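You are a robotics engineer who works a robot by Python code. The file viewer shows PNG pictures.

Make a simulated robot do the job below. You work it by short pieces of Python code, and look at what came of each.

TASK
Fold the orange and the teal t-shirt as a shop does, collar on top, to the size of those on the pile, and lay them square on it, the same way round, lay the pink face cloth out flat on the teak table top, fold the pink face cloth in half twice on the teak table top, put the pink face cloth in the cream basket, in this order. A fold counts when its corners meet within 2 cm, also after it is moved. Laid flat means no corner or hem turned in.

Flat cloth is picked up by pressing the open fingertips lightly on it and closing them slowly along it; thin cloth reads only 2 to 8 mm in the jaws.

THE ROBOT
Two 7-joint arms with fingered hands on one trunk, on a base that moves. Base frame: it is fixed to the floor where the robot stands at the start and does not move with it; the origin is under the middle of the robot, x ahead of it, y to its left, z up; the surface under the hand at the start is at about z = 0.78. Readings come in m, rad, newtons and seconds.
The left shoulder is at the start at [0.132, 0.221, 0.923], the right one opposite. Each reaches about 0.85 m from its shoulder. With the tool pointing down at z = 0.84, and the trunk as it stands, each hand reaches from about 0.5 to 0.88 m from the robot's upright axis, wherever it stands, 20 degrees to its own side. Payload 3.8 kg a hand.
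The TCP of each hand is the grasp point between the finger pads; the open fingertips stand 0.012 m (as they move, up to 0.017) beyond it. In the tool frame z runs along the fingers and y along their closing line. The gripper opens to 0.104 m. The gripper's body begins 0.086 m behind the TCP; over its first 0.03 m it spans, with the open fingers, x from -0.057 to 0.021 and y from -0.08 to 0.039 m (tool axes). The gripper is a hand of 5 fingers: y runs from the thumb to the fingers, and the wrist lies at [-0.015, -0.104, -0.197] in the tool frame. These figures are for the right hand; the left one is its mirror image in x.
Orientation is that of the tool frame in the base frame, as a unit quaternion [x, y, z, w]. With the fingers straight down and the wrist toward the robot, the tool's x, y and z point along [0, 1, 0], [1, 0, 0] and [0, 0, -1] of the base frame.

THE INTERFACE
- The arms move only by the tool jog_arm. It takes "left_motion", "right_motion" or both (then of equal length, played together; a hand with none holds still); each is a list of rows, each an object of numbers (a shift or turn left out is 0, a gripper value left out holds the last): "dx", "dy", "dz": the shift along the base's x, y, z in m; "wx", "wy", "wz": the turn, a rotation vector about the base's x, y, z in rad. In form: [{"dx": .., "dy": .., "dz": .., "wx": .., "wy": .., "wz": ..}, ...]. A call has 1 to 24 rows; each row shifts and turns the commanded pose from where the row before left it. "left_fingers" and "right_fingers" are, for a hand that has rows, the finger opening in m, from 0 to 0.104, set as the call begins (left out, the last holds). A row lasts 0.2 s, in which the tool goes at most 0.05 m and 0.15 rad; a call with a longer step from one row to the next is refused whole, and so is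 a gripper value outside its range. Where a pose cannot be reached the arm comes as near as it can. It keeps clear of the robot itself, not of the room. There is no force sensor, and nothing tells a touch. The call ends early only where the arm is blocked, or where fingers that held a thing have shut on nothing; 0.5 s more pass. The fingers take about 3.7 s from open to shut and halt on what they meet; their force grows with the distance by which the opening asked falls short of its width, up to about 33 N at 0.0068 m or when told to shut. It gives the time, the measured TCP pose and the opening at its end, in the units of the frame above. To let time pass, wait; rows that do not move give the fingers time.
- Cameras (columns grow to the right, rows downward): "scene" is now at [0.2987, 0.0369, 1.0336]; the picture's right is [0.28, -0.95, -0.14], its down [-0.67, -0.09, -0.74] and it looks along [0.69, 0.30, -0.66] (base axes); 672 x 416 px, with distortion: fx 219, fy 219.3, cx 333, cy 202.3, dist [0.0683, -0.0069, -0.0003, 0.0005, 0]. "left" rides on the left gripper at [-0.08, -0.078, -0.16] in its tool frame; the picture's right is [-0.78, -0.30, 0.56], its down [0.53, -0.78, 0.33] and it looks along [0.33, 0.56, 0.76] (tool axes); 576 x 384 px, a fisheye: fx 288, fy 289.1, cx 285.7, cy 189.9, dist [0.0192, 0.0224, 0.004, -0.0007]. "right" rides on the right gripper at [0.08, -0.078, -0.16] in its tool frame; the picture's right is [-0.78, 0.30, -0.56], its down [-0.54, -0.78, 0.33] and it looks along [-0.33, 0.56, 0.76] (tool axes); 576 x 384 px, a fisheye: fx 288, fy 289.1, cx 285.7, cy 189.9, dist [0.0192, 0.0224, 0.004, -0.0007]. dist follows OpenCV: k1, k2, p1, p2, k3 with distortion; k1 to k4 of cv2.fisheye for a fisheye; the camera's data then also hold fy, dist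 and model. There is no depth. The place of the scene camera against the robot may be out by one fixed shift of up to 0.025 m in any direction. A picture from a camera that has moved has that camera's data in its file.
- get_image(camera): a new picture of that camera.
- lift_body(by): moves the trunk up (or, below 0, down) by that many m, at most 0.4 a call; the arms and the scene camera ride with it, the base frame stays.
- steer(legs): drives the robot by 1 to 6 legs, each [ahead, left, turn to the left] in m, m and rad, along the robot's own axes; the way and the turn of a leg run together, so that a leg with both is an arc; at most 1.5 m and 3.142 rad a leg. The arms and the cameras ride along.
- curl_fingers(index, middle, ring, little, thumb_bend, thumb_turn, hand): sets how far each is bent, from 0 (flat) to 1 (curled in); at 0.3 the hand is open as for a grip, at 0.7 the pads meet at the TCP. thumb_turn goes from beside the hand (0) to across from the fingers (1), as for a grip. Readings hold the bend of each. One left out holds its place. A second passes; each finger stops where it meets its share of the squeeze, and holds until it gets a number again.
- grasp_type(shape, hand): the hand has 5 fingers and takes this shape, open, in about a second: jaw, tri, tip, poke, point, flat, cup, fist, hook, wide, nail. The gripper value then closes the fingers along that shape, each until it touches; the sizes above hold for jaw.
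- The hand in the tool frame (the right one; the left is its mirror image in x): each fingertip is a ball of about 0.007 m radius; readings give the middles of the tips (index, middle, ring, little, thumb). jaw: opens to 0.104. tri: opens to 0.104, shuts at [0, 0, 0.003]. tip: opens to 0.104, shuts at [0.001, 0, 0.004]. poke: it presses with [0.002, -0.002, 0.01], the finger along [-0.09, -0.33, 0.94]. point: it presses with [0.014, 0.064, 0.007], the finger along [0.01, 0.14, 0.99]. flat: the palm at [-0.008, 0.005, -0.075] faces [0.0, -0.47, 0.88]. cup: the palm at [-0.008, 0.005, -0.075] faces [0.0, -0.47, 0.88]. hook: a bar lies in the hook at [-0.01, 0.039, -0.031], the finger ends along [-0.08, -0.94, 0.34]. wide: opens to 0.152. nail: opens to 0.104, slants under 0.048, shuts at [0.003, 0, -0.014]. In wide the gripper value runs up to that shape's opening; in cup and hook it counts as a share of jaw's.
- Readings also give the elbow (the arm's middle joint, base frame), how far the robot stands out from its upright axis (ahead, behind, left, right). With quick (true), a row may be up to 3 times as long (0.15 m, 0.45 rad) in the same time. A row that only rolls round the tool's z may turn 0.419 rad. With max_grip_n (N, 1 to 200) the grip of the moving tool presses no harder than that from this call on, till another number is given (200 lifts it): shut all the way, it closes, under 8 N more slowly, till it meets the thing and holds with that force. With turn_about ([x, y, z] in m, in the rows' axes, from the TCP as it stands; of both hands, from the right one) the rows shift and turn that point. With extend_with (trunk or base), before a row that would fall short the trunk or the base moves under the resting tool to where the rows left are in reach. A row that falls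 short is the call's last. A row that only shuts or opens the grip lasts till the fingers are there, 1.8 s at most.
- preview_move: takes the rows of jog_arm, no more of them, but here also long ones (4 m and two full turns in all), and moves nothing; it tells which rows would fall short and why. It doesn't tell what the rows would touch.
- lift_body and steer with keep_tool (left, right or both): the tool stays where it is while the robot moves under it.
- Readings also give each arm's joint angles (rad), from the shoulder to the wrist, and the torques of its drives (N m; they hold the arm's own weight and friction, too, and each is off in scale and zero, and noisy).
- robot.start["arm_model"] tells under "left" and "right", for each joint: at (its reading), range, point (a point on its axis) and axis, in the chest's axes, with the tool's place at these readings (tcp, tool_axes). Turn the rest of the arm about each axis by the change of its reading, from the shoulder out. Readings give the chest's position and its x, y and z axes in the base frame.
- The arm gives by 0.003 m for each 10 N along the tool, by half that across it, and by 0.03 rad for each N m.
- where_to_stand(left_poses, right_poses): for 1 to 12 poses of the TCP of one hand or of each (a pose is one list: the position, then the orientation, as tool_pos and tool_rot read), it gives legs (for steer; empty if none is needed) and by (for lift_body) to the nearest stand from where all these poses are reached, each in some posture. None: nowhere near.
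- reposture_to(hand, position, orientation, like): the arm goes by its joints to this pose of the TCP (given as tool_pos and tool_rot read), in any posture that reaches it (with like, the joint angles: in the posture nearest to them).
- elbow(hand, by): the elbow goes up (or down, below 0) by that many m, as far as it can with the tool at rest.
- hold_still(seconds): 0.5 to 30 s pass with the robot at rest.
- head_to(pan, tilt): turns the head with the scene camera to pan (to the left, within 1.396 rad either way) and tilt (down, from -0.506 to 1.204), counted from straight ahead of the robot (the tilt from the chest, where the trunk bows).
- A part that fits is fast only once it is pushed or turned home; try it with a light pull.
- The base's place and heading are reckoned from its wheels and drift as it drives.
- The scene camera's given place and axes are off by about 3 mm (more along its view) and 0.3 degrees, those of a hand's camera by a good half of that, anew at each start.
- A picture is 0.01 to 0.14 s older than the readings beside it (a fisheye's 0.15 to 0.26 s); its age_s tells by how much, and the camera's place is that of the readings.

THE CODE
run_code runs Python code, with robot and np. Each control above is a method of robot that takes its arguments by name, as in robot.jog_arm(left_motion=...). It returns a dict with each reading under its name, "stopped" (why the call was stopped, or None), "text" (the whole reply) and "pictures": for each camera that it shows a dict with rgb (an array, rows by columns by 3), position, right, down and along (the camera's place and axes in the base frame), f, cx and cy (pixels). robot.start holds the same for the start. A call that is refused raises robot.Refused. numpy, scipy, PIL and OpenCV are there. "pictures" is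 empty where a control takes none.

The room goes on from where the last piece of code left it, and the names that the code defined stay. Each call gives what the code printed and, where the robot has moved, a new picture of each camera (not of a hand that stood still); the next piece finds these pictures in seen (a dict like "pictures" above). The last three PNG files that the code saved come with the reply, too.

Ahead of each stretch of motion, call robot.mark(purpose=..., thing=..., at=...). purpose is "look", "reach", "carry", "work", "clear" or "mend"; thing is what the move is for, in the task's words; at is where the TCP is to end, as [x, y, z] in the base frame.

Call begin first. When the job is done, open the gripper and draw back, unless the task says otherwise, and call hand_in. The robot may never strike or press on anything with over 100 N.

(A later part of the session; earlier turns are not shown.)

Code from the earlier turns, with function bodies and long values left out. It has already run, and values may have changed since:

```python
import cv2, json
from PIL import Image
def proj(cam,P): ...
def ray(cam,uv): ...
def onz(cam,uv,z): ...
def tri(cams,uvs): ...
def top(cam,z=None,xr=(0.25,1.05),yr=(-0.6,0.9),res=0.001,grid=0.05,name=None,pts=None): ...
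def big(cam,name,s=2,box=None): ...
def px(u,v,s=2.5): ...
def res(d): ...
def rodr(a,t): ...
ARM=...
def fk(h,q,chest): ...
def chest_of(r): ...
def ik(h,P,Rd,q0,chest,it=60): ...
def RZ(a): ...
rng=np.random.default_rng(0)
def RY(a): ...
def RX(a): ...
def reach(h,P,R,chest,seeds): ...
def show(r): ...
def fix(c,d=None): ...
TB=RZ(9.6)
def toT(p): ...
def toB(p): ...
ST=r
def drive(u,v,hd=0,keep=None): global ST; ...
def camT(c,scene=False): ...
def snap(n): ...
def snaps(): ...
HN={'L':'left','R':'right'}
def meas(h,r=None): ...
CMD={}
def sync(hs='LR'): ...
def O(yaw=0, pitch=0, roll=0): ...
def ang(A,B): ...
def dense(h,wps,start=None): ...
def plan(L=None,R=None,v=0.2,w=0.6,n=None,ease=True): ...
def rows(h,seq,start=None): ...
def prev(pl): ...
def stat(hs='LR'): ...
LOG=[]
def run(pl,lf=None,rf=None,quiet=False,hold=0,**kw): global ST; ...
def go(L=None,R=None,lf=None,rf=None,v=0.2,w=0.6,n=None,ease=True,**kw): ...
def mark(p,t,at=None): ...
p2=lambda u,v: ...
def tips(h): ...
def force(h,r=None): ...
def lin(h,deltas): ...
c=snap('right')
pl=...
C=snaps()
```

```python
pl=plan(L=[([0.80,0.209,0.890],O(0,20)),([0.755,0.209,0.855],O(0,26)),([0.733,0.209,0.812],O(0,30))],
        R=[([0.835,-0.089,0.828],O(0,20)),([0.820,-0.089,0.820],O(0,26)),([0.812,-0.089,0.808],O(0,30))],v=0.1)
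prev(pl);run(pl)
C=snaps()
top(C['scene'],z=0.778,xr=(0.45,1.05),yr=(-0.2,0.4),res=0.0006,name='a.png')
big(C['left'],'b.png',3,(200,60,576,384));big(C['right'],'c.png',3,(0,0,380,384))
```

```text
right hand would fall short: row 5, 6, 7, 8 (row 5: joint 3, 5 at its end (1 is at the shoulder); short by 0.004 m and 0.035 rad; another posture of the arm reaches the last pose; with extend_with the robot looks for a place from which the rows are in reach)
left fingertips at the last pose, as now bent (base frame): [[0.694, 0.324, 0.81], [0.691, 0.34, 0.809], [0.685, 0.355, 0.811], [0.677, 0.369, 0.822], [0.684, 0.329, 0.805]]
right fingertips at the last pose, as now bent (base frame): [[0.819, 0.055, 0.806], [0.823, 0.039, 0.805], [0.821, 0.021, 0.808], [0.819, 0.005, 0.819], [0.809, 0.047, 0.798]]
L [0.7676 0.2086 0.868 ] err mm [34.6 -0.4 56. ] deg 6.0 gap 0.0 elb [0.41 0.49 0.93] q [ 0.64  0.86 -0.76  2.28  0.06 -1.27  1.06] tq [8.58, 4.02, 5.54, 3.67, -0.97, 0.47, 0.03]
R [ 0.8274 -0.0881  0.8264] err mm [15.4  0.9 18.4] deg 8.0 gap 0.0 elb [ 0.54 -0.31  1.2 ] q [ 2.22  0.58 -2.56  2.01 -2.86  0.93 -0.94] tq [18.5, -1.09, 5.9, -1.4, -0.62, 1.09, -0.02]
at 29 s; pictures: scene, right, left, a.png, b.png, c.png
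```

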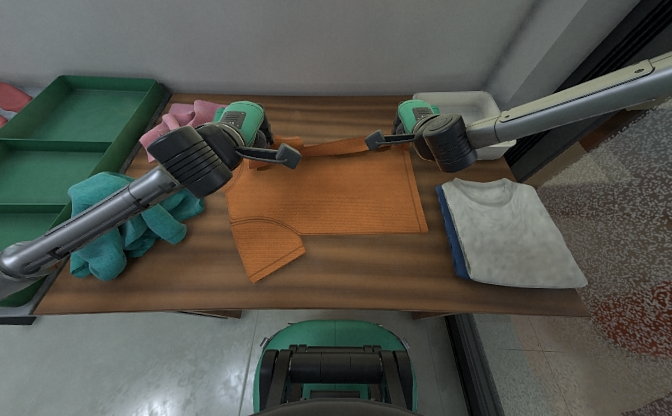

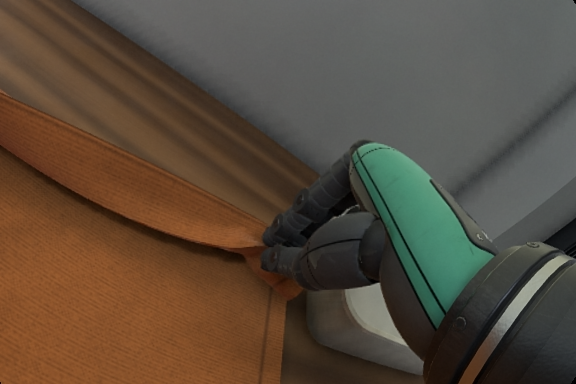

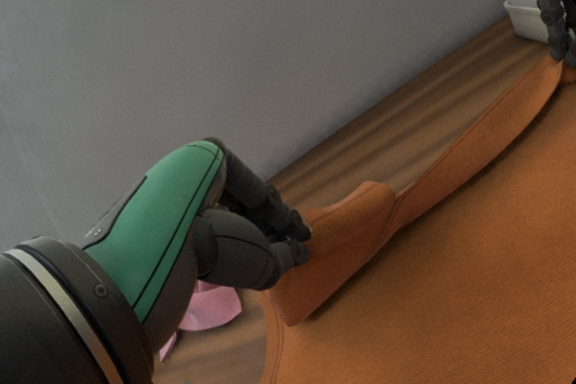

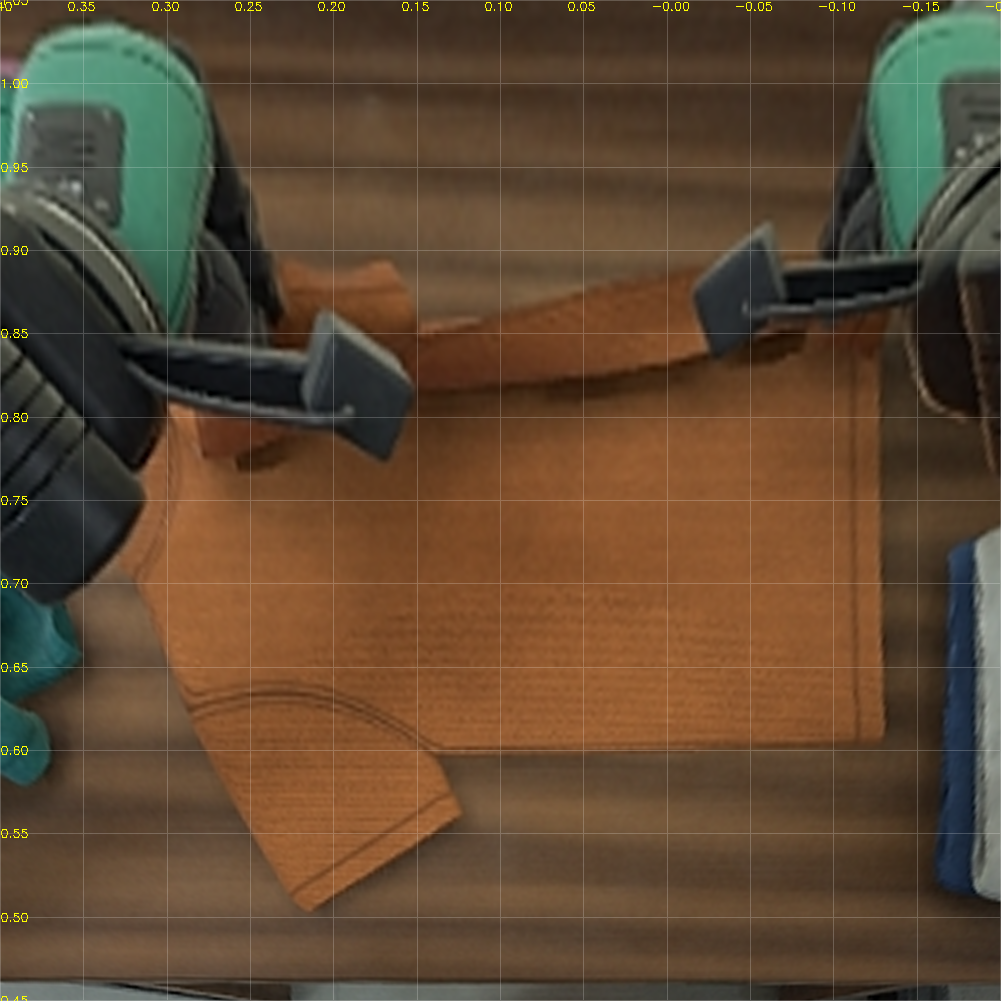

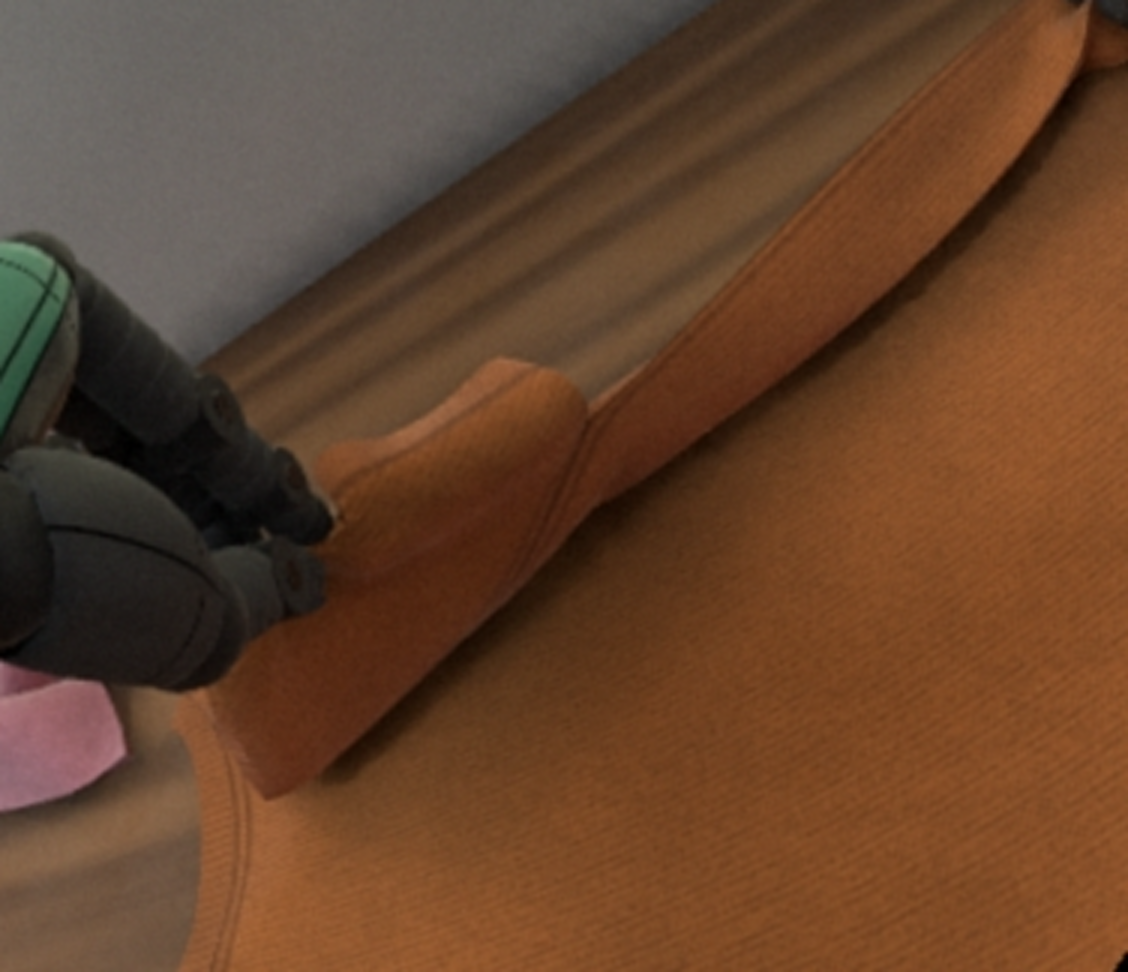

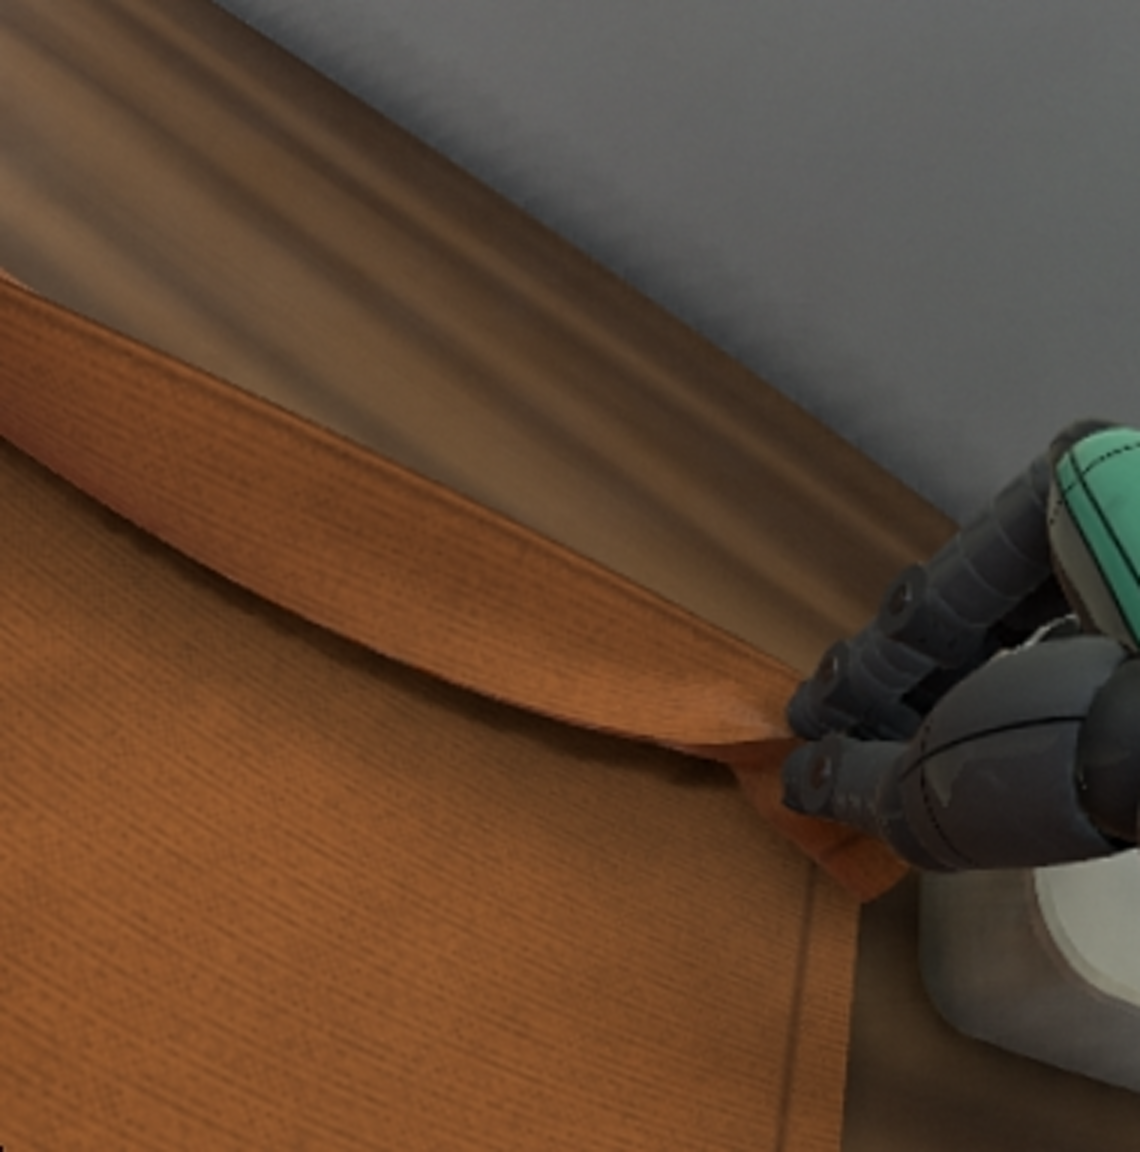

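```python
print(LOG[-1]['text'][:600])
sync()
def sp(u,v,z=0.778,c=None): return proj(c or C['scene'],np.array([u,v,z]))
lp=lambda a,b:((a+.5)/3-.5+200,(b+.5)/3-.5+60)
print('corner',tri([C['scene'],C['left']],[sp(0.776,0.277),lp(268,797)]))
print('pit',tri([C['scene'],C['left']],[sp(0.852,0.150),lp(590,415)]))
print('loop',onz(C['left'],[lp(640,368)],0.787),onz(C['scene'],[sp(0.859,0.125)],0.787))
def chT(r=None):
    p,Rm=chest_of(r or ST);return toT(p),TB.T@Rm
def swivel(h,P,Rd,n=300):
    sols=[];rg=ARM[HN[h]]['rg']
    for i in range(n):
        q,e,pt=ik(HN[h],np.array(P),Rd,rng.uniform(rg[:,0],rg[:,1]),chT(),50)
        if e<1e-3: sols.append((np.minimum(q-rg[:,0],rg[:,1]-q).min(),q,pt[3]))
    return sols
s=swivel('R',*CMD['R'],n=120)
for m,q,e in sorted(s,key=lambda a:a[2][2]): print('%.2f'%m,q.round(2),e.round(2))
```

```text
t: 29.1
left_tool_pos: [0.7221, 0.3337, 0.868]
left_tool_rot: [0.631, 0.748, 0.158, 0.135]
left_finger_gap: 0.0
left_shape: jaw
left_bend: [0.7, 0.71, 0.72, 0.72, 0.71, 1.0]
left_fingertips: [[-0.006, 0.0024, 0.004], [0.0107, 0.0017, 0.0041], [0.0269, 0.0002, 0.0012], [0.0419, 0.0015, -0.0122], [0.0011, -0.007, 0.0031]]
left_joint angles: [0.637, 0.859, -0.759, 2.283, 0.058, -1.274, 1.059]
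left_joint torques: [8.58, 4.02, 5.54, 3.67, -0.97, 0.47, 0.03]
left_elbow: [0.3231, 0.55, 0.934]
right_tool_pos: [0.8305, 0.0511, 0.8264]
right_tool_rot: [0.634, 0.75, 0.146, 0.123]
right_finger_gap: 0.0
ri
corner (array([0.75035454, 0.26179959, 0.80616421]), [0.002, 0.002])
pit (array([0.78049991, 0.1357744 , 0.84462989]), [0.0034, 0.0034])
loop [[0.8424116  0.11581331 0.787     ]] [[0.84981167 0.12374933 0.787     ]]
0.32 [ 0.29 -0.08 -0.12  2.01 -0.17 -1.1   0.09] [ 0.36 -0.13  0.82]
0.25 [ 0.28 -0.15 -0.09  2.01 -0.19 -1.08  0.02] [ 0.36 -0.12  0.83]
0.51 [ 0.34  0.18 -0.27  2.01 -0.11 -1.13  0.36] [ 0.38 -0.21  0.83]
0.51 [ 0.34  0.18 -0.27  2.01 -0.11 -1.13  0.36] [ 0.38 -0.21  0.83]
0.16 [ 0.28 -0.25 -0.04  2.01 -0.21 -1.07 -0.07] [ 0.36 -0.09  0.83]
0.51 [ 0.36  0.24 -0.31  2.01 -0.09 -1.14  0.42] [ 0.38 -0.22  0.83]
0.51 [ 0.37  0.25 -0.32  2.01 -0.09 -1.14  0.43] [ 0.38 -0.23  0.83]
0.09 [ 0.28 -0.31 -0.01  2.01 -0.22 -1.06 -0.14] [ 0.36 -0.07  0.84]
0.06 [ 0.28 -0.35  0.01  2.01 -0.23 -1.05 -0.17] [ 0.36 -0.06  0.84]
0.51 [ 0.48  0.49 -0.5   2.01 -0.02 -1.15  0.69] [ 0.4  -0.29  0.86]
0.51 [ 0.53  0.57 -0.58  2.01  0.01 -1.15  0.79] [ 0.41 -0.31  0.88]
0.51 [ 0.59  0.64 -0.65  2.01  0.03 -1.15  0.87] [ 0.42 -0.32  0.89]
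0.51 [ 0.73  0.76 -0.83  2.01  0.07 -1.14  1.03] [ 0.44 -0.35  0.93]
0.51 [ 0.75  0.77 -0.86  2.01  0.08 -1.14  1.05] [ 0.44 -0.35  0.93]
0.51 [ 0.76  0.77 -0.86  2.01  0.08 -1.14  1.05] [ 0.44 -0.35  0.93]
0.51 [ 0.79  0.8  -0.9   2.01  0.09 -1.14  1.08] [ 0.45 -0.35  0.94]
0.51 [ 0.83  0.81 -0.94  2.01  0.1  -1.13  1.11] [ 0.45 -0.36  0.95]
0.51 [ 0.85  0.83 -0.97  2.01  0.1  -1.13  1.13] [ 0.45 -0.36  0.95]
0.51 [ 1.22  0.92 -1.39  2.01  0.17 -1.1   1.39] [ 0.48 -0.38  1.01]
0.51 [ 1.26  0.93 -1.44  2.01  0.17 -1.1   1.41] [ 0.48 -0.38  1.02]
0.51 [ 1.33  0.93 -1.51  2.01  0.18 -1.09  1.45] [ 0.49 -0.38  1.03]
0.51 [ 1.4   0.93 -1.59  2.01  0.19 -1.08  1.49] [ 0.49 -0.38  1.04]
0.51 [ 1.53  0.93 -1.74  2.01  0.21 -1.07  1.58] [ 0.5  -0.38  1.06]
0.51 [ 1.66  0.91 -1.88  2.01  0.22 -1.05  1.66] [ 0.5  -0.37  1.08]
0.51 [ 1.7   0.9  -1.93  2.01  0.23 -1.05  1.68] [ 0.51 -0.37  1.09]
0.51 [ 1.79  0.87 -2.03  2.01  0.24 -1.04  1.75] [ 0.51 -0.37  1.1 ]
0.40 [ 1.91  0.83 -2.17  2.01  0.25 -1.02  1.84] [ 0.52 -0.36  1.13]
0.36 [ 1.94  0.81 -2.2   2.01  0.25 -1.01  1.87] [ 0.52 -0.36  1.13]
0.34 [ 1.95  0.8  -2.23  2.01  0.26 -1.01  1.88] [ 0.52 -0.35  1.14]
0.30 [ 1.99  0.78 -2.27  2.01  0.26 -1.    1.92] [ 0.53 -0.35  1.14]
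0.03 [-1.12  2.38  0.84  2.01  0.26 -0.99  1.94] [ 0.53 -0.35  1.15]
0.11 [-1.02  2.45  0.71  2.01  0.27 -0.97  2.06] [ 0.53 -0.33  1.17]
0.03 [-0.94  2.53  0.61  2.01  0.28 -0.94  2.17] [ 0.54 -0.31  1.19]
at 29 s; pictures: none, as the robot has not moved
```

```python
def prev(pl,verbose=False):
    N=len(next(iter(pl.values())));idx=sorted(set(np.linspace(0,N-1,min(N,24)).round().astype(int)))
    r=robot.preview_move(**{HN[h]+'_motion':rows(h,[s[i] for i in idx]) for h,s in pl.items()})
    ok=r['text'].startswith('every row is in reach')
    if verbose or not ok: print(r['text'].split('\nleft fingertips')[0].split('\nright fingertips')[0])
    return ok
class Short(Exception): pass
_run=run
def run(pl,lf=None,rf=None,check=True,**kw):
    if check and not prev(pl): raise Short('preview')
    ok=_run(pl,lf,rf,**kw)
    bad=[h for h in pl if np.linalg.norm(meas(h)[0]-CMD[h][0])>0.012]
    if bad or not ok:
        print(LOG[-1]['text'][-400:]);sync(list(pl));raise Short('ended short '+str(bad))
    return ok
go(L=[([0.728,0.209,0.808],O(0,30))],R=[([0.812,-0.089,0.803],O(0,10))],v=0.1)
C=snaps()
top(C['scene'],z=0.778,xr=(0.45,1.05),yr=(-0.2,0.4),res=0.0006,name='a.png')
```

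```text
L [0.7284 0.2099 0.8077] err mm [ 0.4  0.9 -0.3] deg 0.1 gap 0.0 elb [0.36 0.5  0.93] q [ 0.41  0.94 -0.86  2.32 -0.33 -1.14  1.29] tq [7.11, 4.18, 5.15, 4.58, -0.97, 0.12, -0.03]
R [ 0.8123 -0.0896  0.8024] err mm [ 0.3 -0.6 -0.6] deg 0.3 gap 0.0 elb [ 0.54 -0.32  1.18] q [ 2.17  0.65 -2.46  1.96 -2.58  0.83 -1.23] tq [18.45, -0.67, 5.43, -1.19, -0.51, 0.56, 0.03]
at 32 s; pictures: scene, right, left, a.png
```

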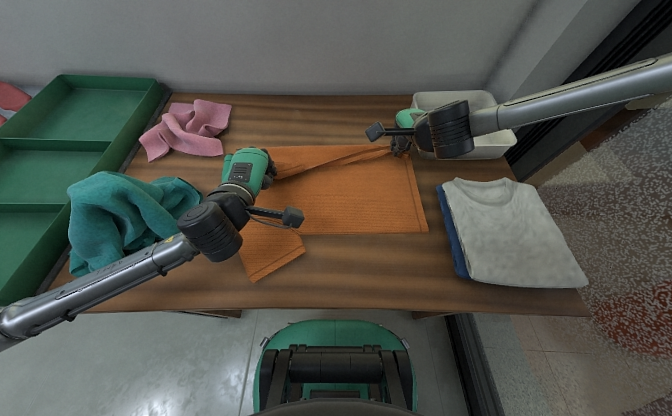

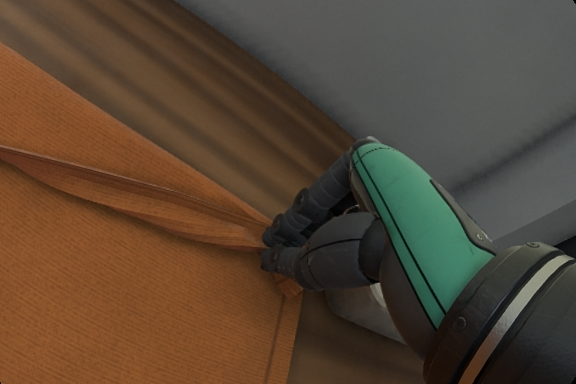

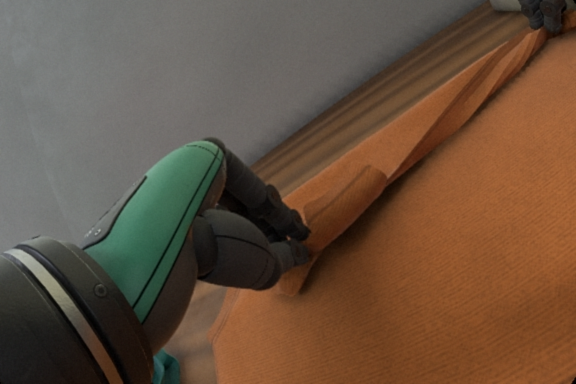

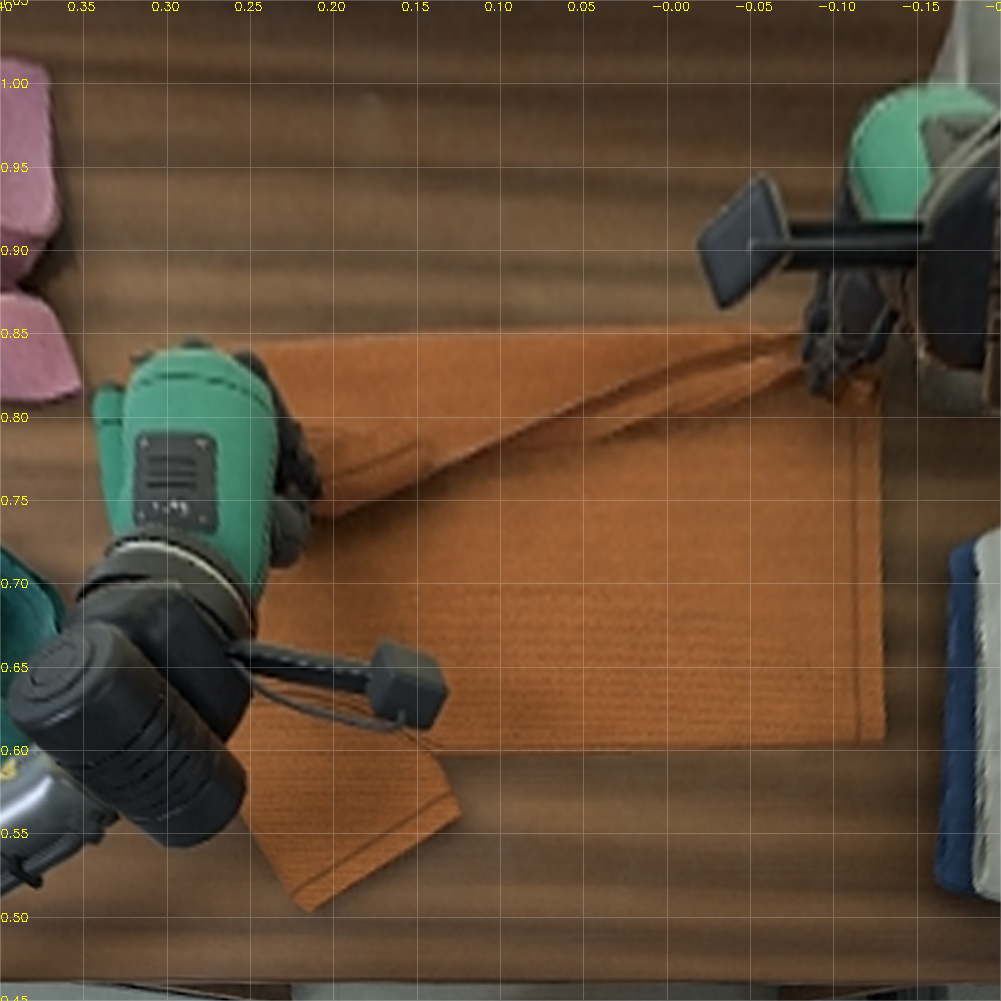

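```python
mark('clear','orange t-shirt',[0.66,0.207,0.87])
pl=plan(L=[([0.70,0.209,0.822],O(0,25)),([0.66,0.209,0.875],O(0,10))],R=[([0.782,-0.089,0.812],O(0,5)),([0.745,-0.089,0.865],O(0,0))],v=0.07)
for h in 'LR': pl[h]=[CMD[h]]*2+pl[h]
run(pl,lf=0.034,rf=0.03)
C=snaps()
top(C['scene'],z=0.783,xr=(0.45,1.05),yr=(-0.2,0.4),res=0.0006,name='a.png')
big(C['left'],'b.png',2);big(C['right'],'c.png',2)
```

```text
left hand would fall short: row 8, 9, 10, 11 (row 8: joint 4 at its end (1 is at the shoulder); short by 0.007 m and 0.017 rad; the last pose is in reach with the trunk moved by 0.05 m; with extend_with the robot looks for a place from which the rows are in reach)
Traceback (most recent call last):
  File "code26", line 5, in <module>
    run(pl,lf=0.034,rf=0.03)
    ~~~^^^^^^^^^^^^^^^^^^^^^
  File "code25", line 11, in run
    if check and not prev(pl): raise Short('preview')
                               ^^^^^^^^^^^^^^^^^^^^^^
Short: preview
at 32 s; pictures: scene
```

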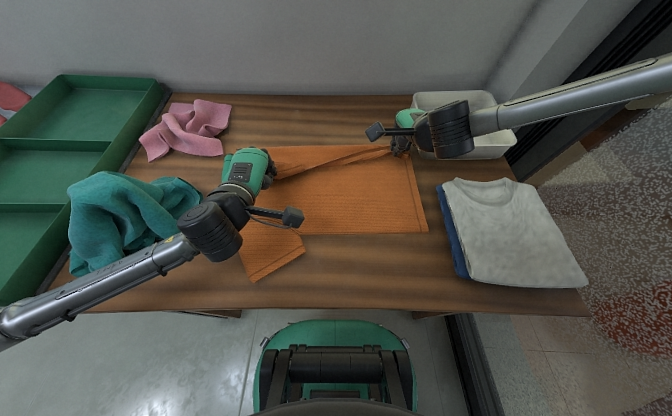

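```python
pl=plan(L=[([0.70,0.209,0.820],O(0,18)),([0.668,0.209,0.860],O(0,-3))],R=[([0.782,-0.089,0.812],O(0,5)),([0.745,-0.089,0.860],O(0,0))],v=0.07)
for h in 'LR': pl[h]=[CMD[h]]*2+pl[h]
run(pl,lf=0.034,rf=0.03)
C=snaps()
top(C['scene'],z=0.783,xr=(0.45,1.05),yr=(-0.2,0.4),res=0.0006,name='a.png')
big(C['left'],'b.png',2);big(C['right'],'c.png',2)
```

```text
L [0.6688 0.2099 0.8597] err mm [ 0.8  0.9 -0.3] deg 0.4 gap 0.0349 elb [0.42 0.49 0.94] q [ 0.7   0.87 -0.67  2.4   0.59 -1.68  0.99] tq [9.09, 3.47, 5.71, 3.07, -0.54, 0.29, 0.0]
R [ 0.7452 -0.0899  0.8593] err mm [ 0.2 -0.9 -0.7] deg 0.2 gap 0.031 elb [ 0.49 -0.38  1.17] q [ 2.15  0.91 -2.17  2.16 -2.22  1.05 -1.66] tq [15.95, -1.75, 7.07, -0.52, -0.83, -0.2, 0.09]
at 35 s; pictures: scene, right, left, a.png, b.png, c.png
```

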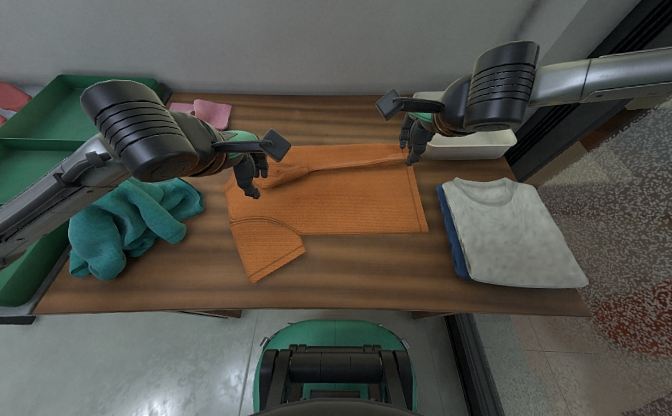

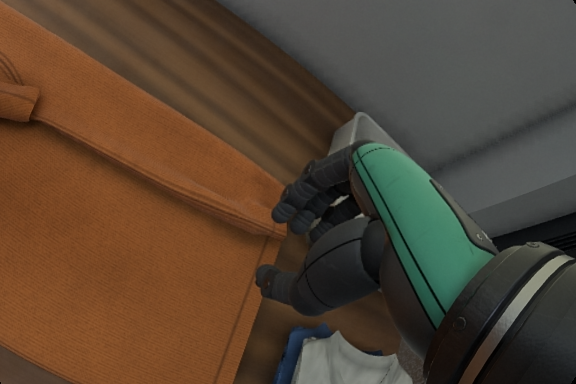

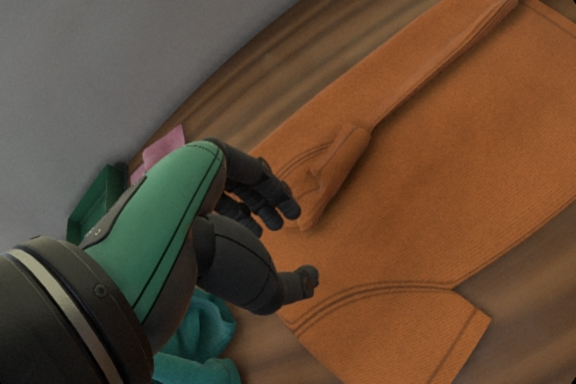

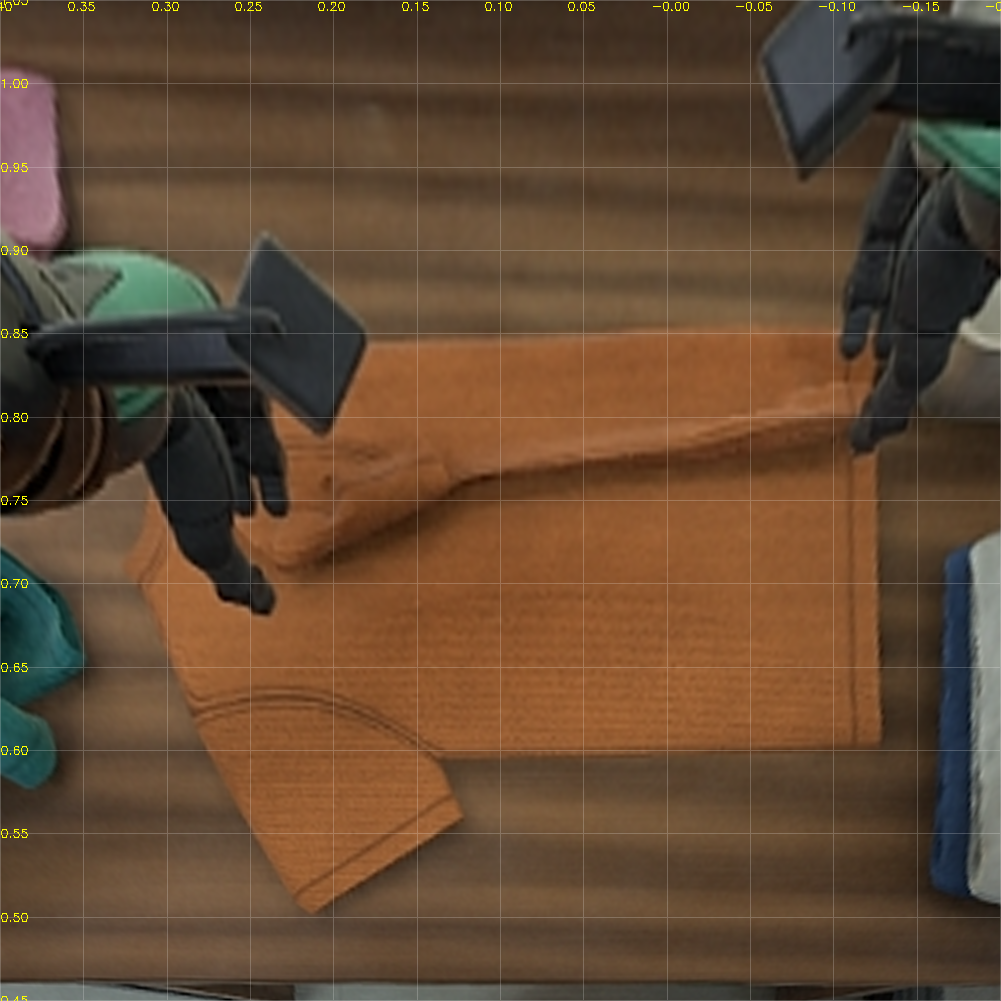

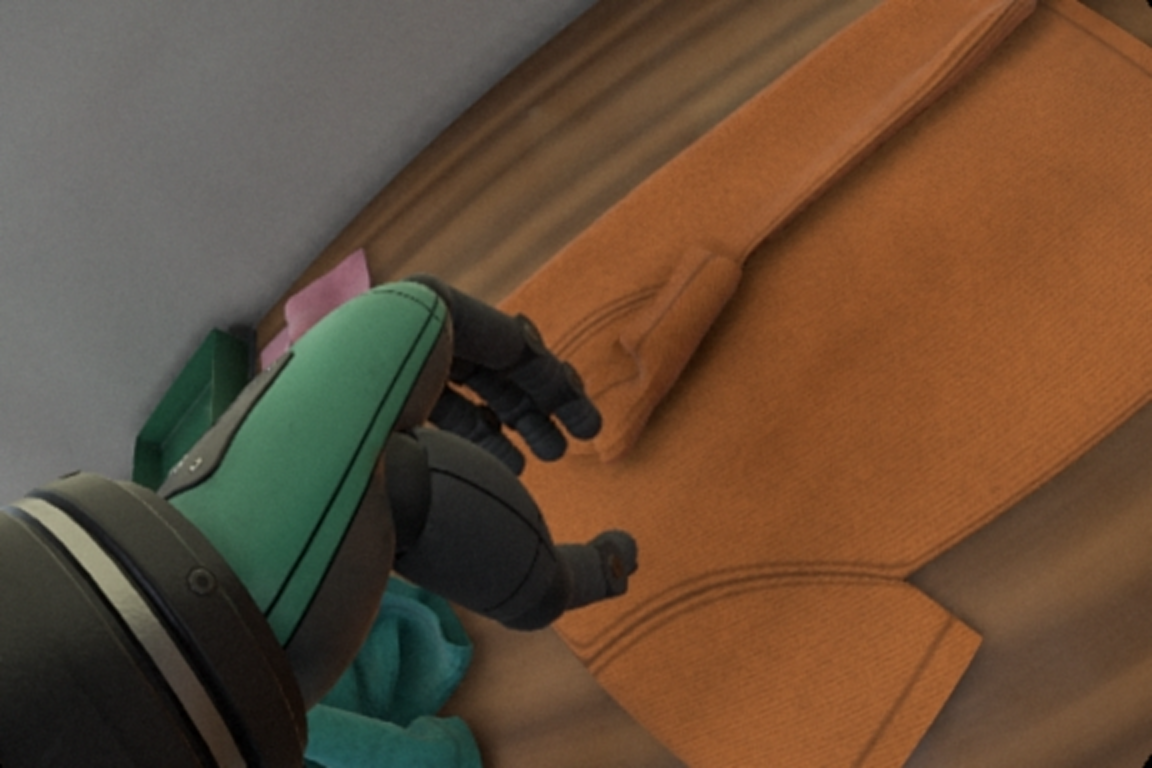

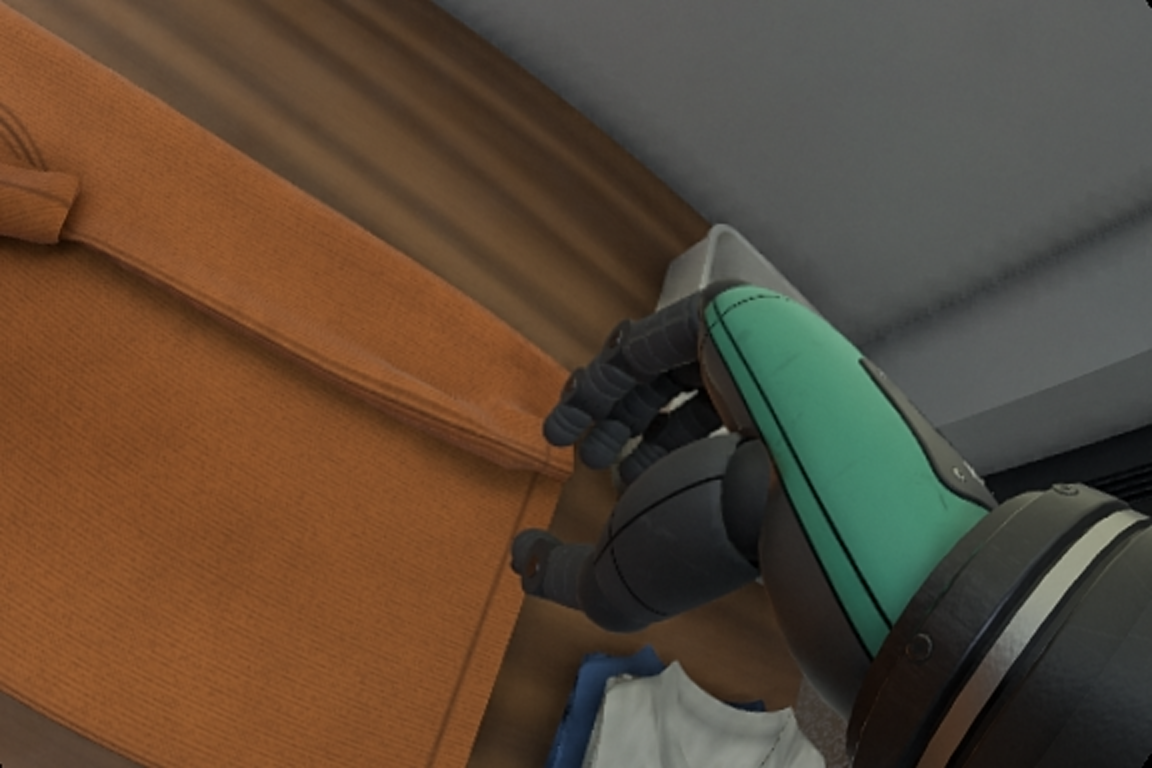

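```python
mark('reach','orange t-shirt',[0.535,0.207,0.79])
drive(0.115,0.058);sync();stat()
C=snaps()
top(C['scene'],z=0.78,xr=(0.43,0.93),yr=(-0.4,0.4),res=0.0006,name='a.png')
top(C['left'],z=0.779,xr=(0.43,0.93),yr=(-0.2,0.4),res=0.0006,name='b.png',pts=tips('L'))
top(C['right'],z=0.781,xr=(0.43,0.93),yr=(-0.4,0.3),res=0.0006,name='c.png',pts=tips('R'))
```

```text
base [0.117 0.058 0.   ] -0.26 None
L [0.5468 0.2054 0.8595] err mm [0. 0. 0.] deg 0.0 gap 0.0349 elb [0.3  0.49 0.94] q [ 0.7   0.87 -0.67  2.4   0.58 -1.68  1.  ] tq [8.66, 3.42, 5.43, 2.85, -0.55, 0.32, -0.01]
R [ 0.6208 -0.0951  0.8587] err mm [0. 0. 0.] deg 0.0 gap 0.031 elb [ 0.37 -0.38  1.17] q [ 2.15  0.91 -2.17  2.16 -2.22  1.05 -1.66] tq [16.59, -1.66, 7.27, -0.9, -0.64, -0.08, 0.05]
at 37 s; pictures: scene, right, left, a.png, b.png, c.png
```

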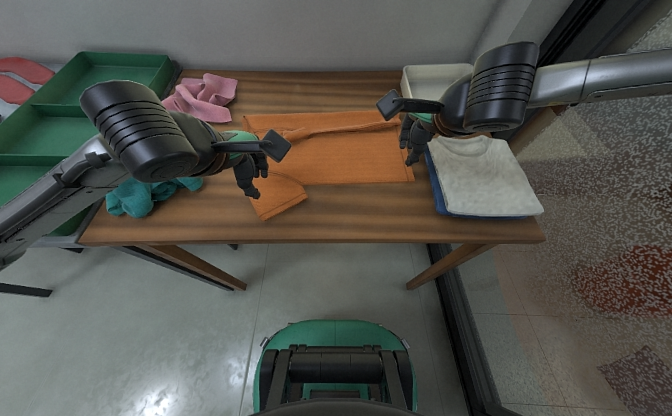

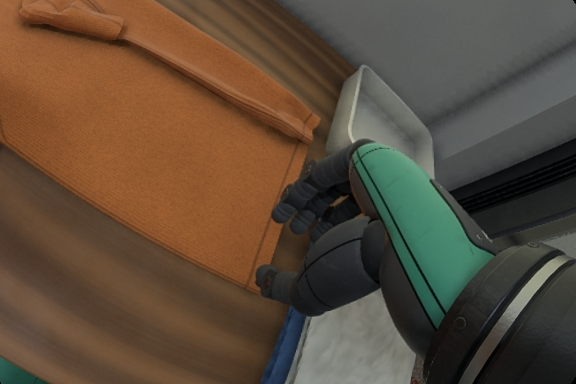

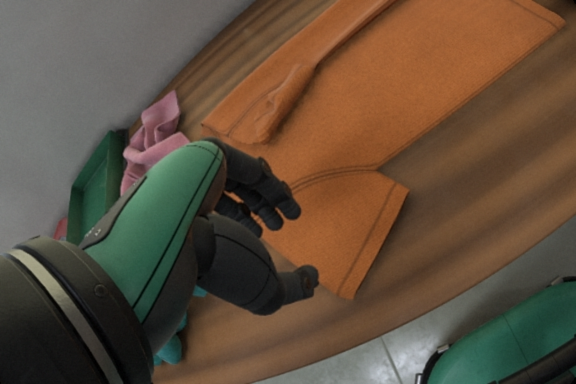

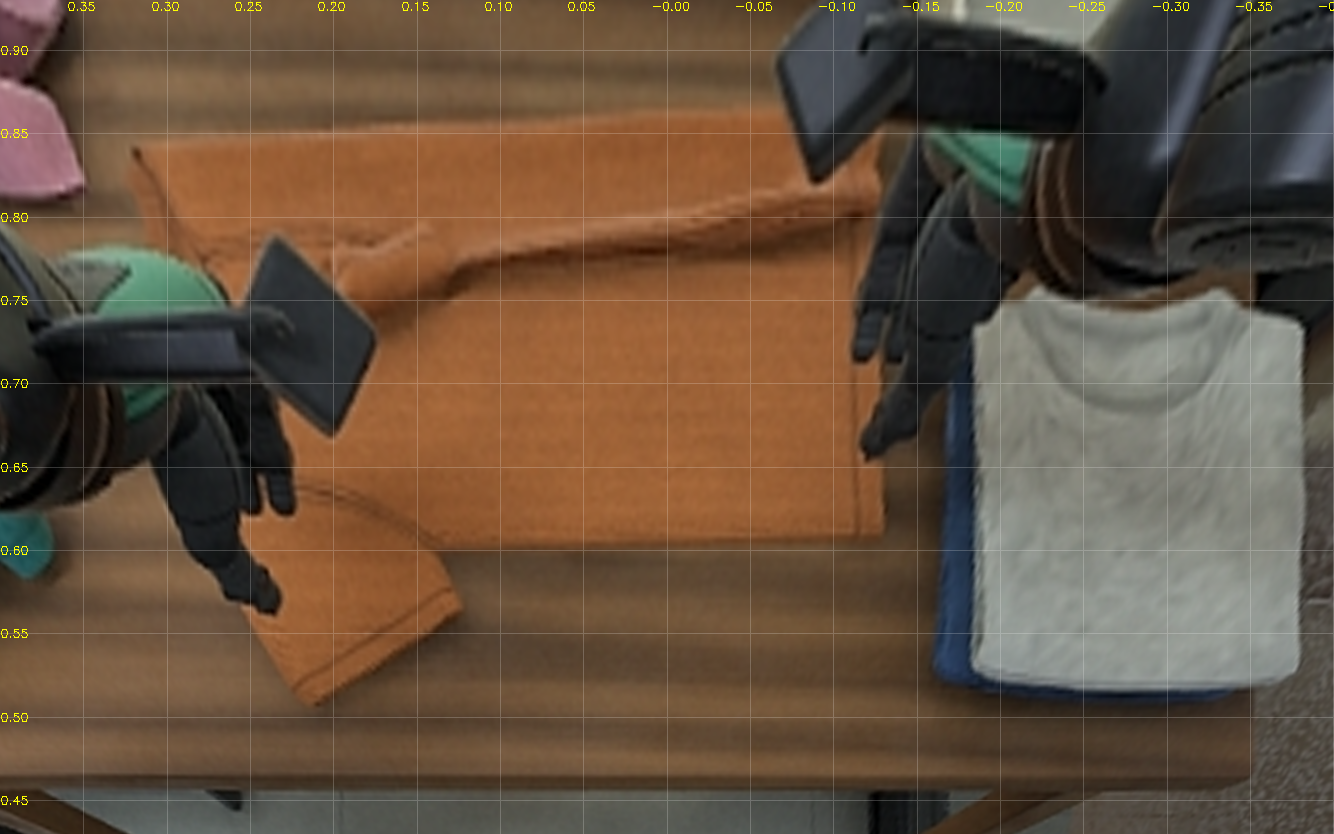

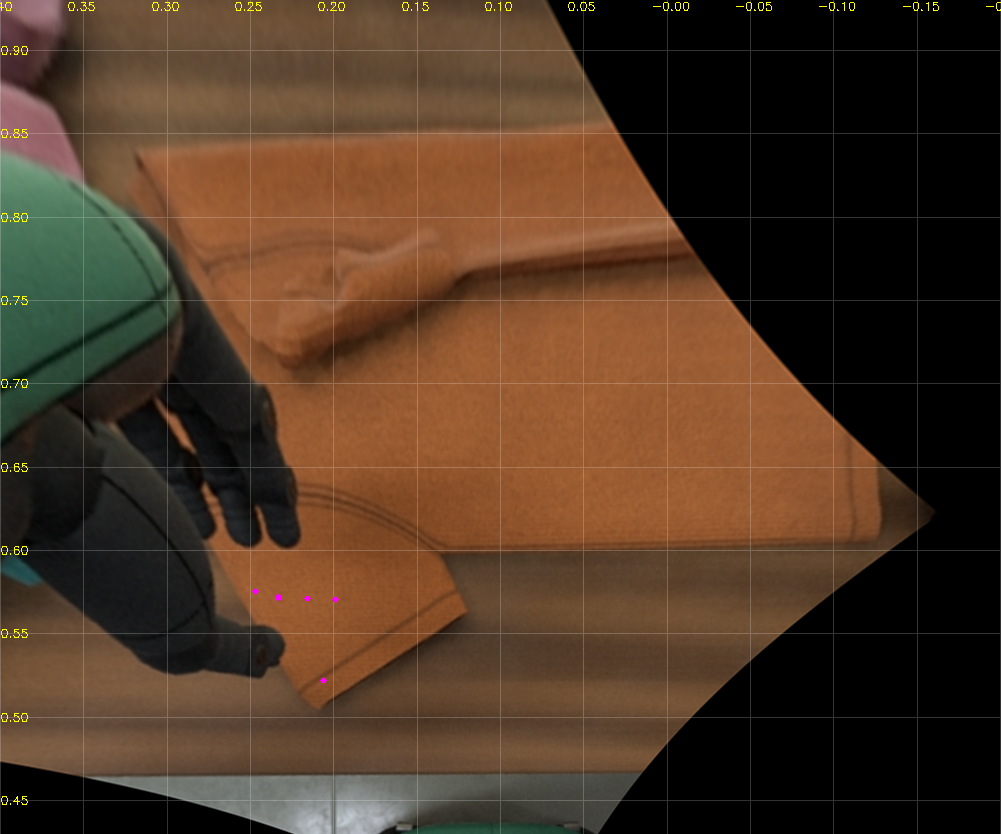

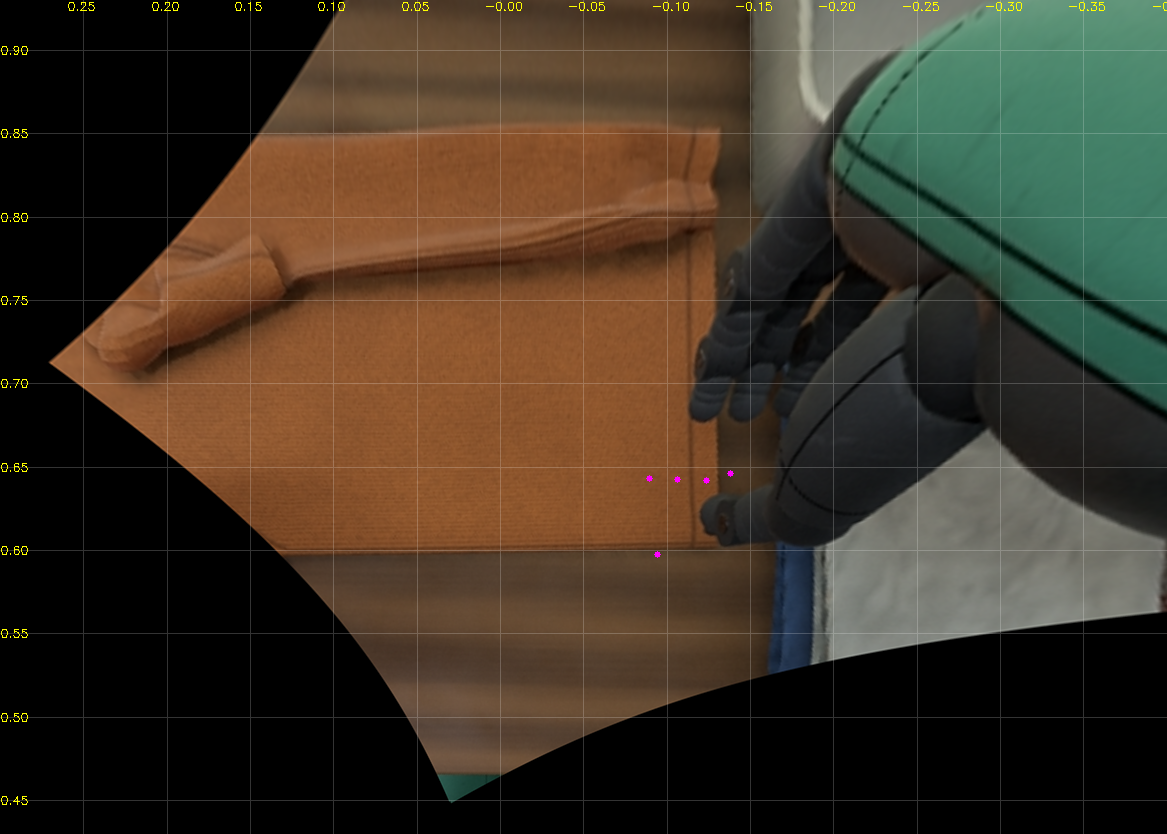

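```python
def zerr(h): return meas(h)[0][2]-CMD[h][0][2]
def press(hs,want=0.0025,maxd=0.012):
    tot={h:0 for h in hs}
    for it in range(5):
        d={}
        for h in hs:
            e=zerr(h)
            if e<want-0.0011 and tot[h]<maxd: d[h]=-min(0.003,want-e+0.0003)
            elif e>want+0.002: d[h]=e-want
        if not d: break
        for h in d: tot[h]-=d[h]
        run({h:lin(h,[[0,0,d[h]]]) for h in d},check=False,quiet=True)
    stat(hs)
def pinch(hs,shift=0.0,n=11,f=7):
    # shift: along the tool's y (towards the fingers) while closing
    pl={}
    for h in hs:
        s=shift[h] if isinstance(shift,dict) else shift
        y=CMD[h][1][:,1].copy();y[2]=0;y/=np.linalg.norm(y)
        k=max(1,n-4);pl[h]=lin(h,[y*s/k]*k+[[0,0,0]]*(n-k))
    run(pl,lf=0 if 'L' in hs else None,rf=0 if 'R' in hs else None,max_grip_n=f,check=False)
    for h in hs: print(h,ST[HN[h]+'_fingertips'])
def crops(hs='LR',name='b.png'):
    ims=[cv2.resize(snap(HN[h])['rgb'][110:350,150:430],None,fx=2.5,fy=2.5,interpolation=cv2.INTER_CUBIC) for h in hs]
    Image.fromarray(np.hstack(ims)).save(name)
go(L=[([0.540,0.205,0.805],O()),([0.540,0.205,0.787],O())],R=[([0.625,-0.096,0.807],O()),([0.625,-0.096,0.789],O())],v=0.08)
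press('LR')
crops()
```

```text
L [0.5392 0.2049 0.7908] err mm [-0.8 -0.1  3.8] deg 0.1 gap 0.0353 elb [0.27 0.5  0.93] q [ 0.53  0.91 -0.77  2.38  0.34 -1.48  1.06] tq [4.97, 4.48, 3.21, 2.32, -0.36, 0.17, -0.01]
R [ 0.625  -0.0962  0.7913] err mm [ 0.  -0.2  2.3] deg 0.4 gap 0.0313 elb [ 0.38 -0.37  1.14] q [ 1.99  0.86 -2.21  2.08 -2.41  0.97 -1.56] tq [15.41, -0.85, 5.61, 0.08, -0.32, 0.05, 0.04]
L [0.5392 0.2049 0.7908] err mm [-0.8 -0.1  3.8] deg 0.1 gap 0.0353 elb [0.27 0.5  0.93] q [ 0.53  0.91 -0.77  2.38  0.34 -1.48  1.06] tq [4.97, 4.48, 3.21, 2.32, -0.36, 0.17, -0.01]
R [ 0.625  -0.0962  0.7913] err mm [ 0.  -0.2  2.3] deg 0.4 gap 0.0313 elb [ 0.38 -0.37  1.14] q [ 1.99  0.86 -2.21  2.08 -2.41  0.97 -1.56] tq [15.41, -0.85, 5.61, 0.08, -0.32, 0.05, 0.04]
at 39 s; pictures: scene, right, left, b.png
```

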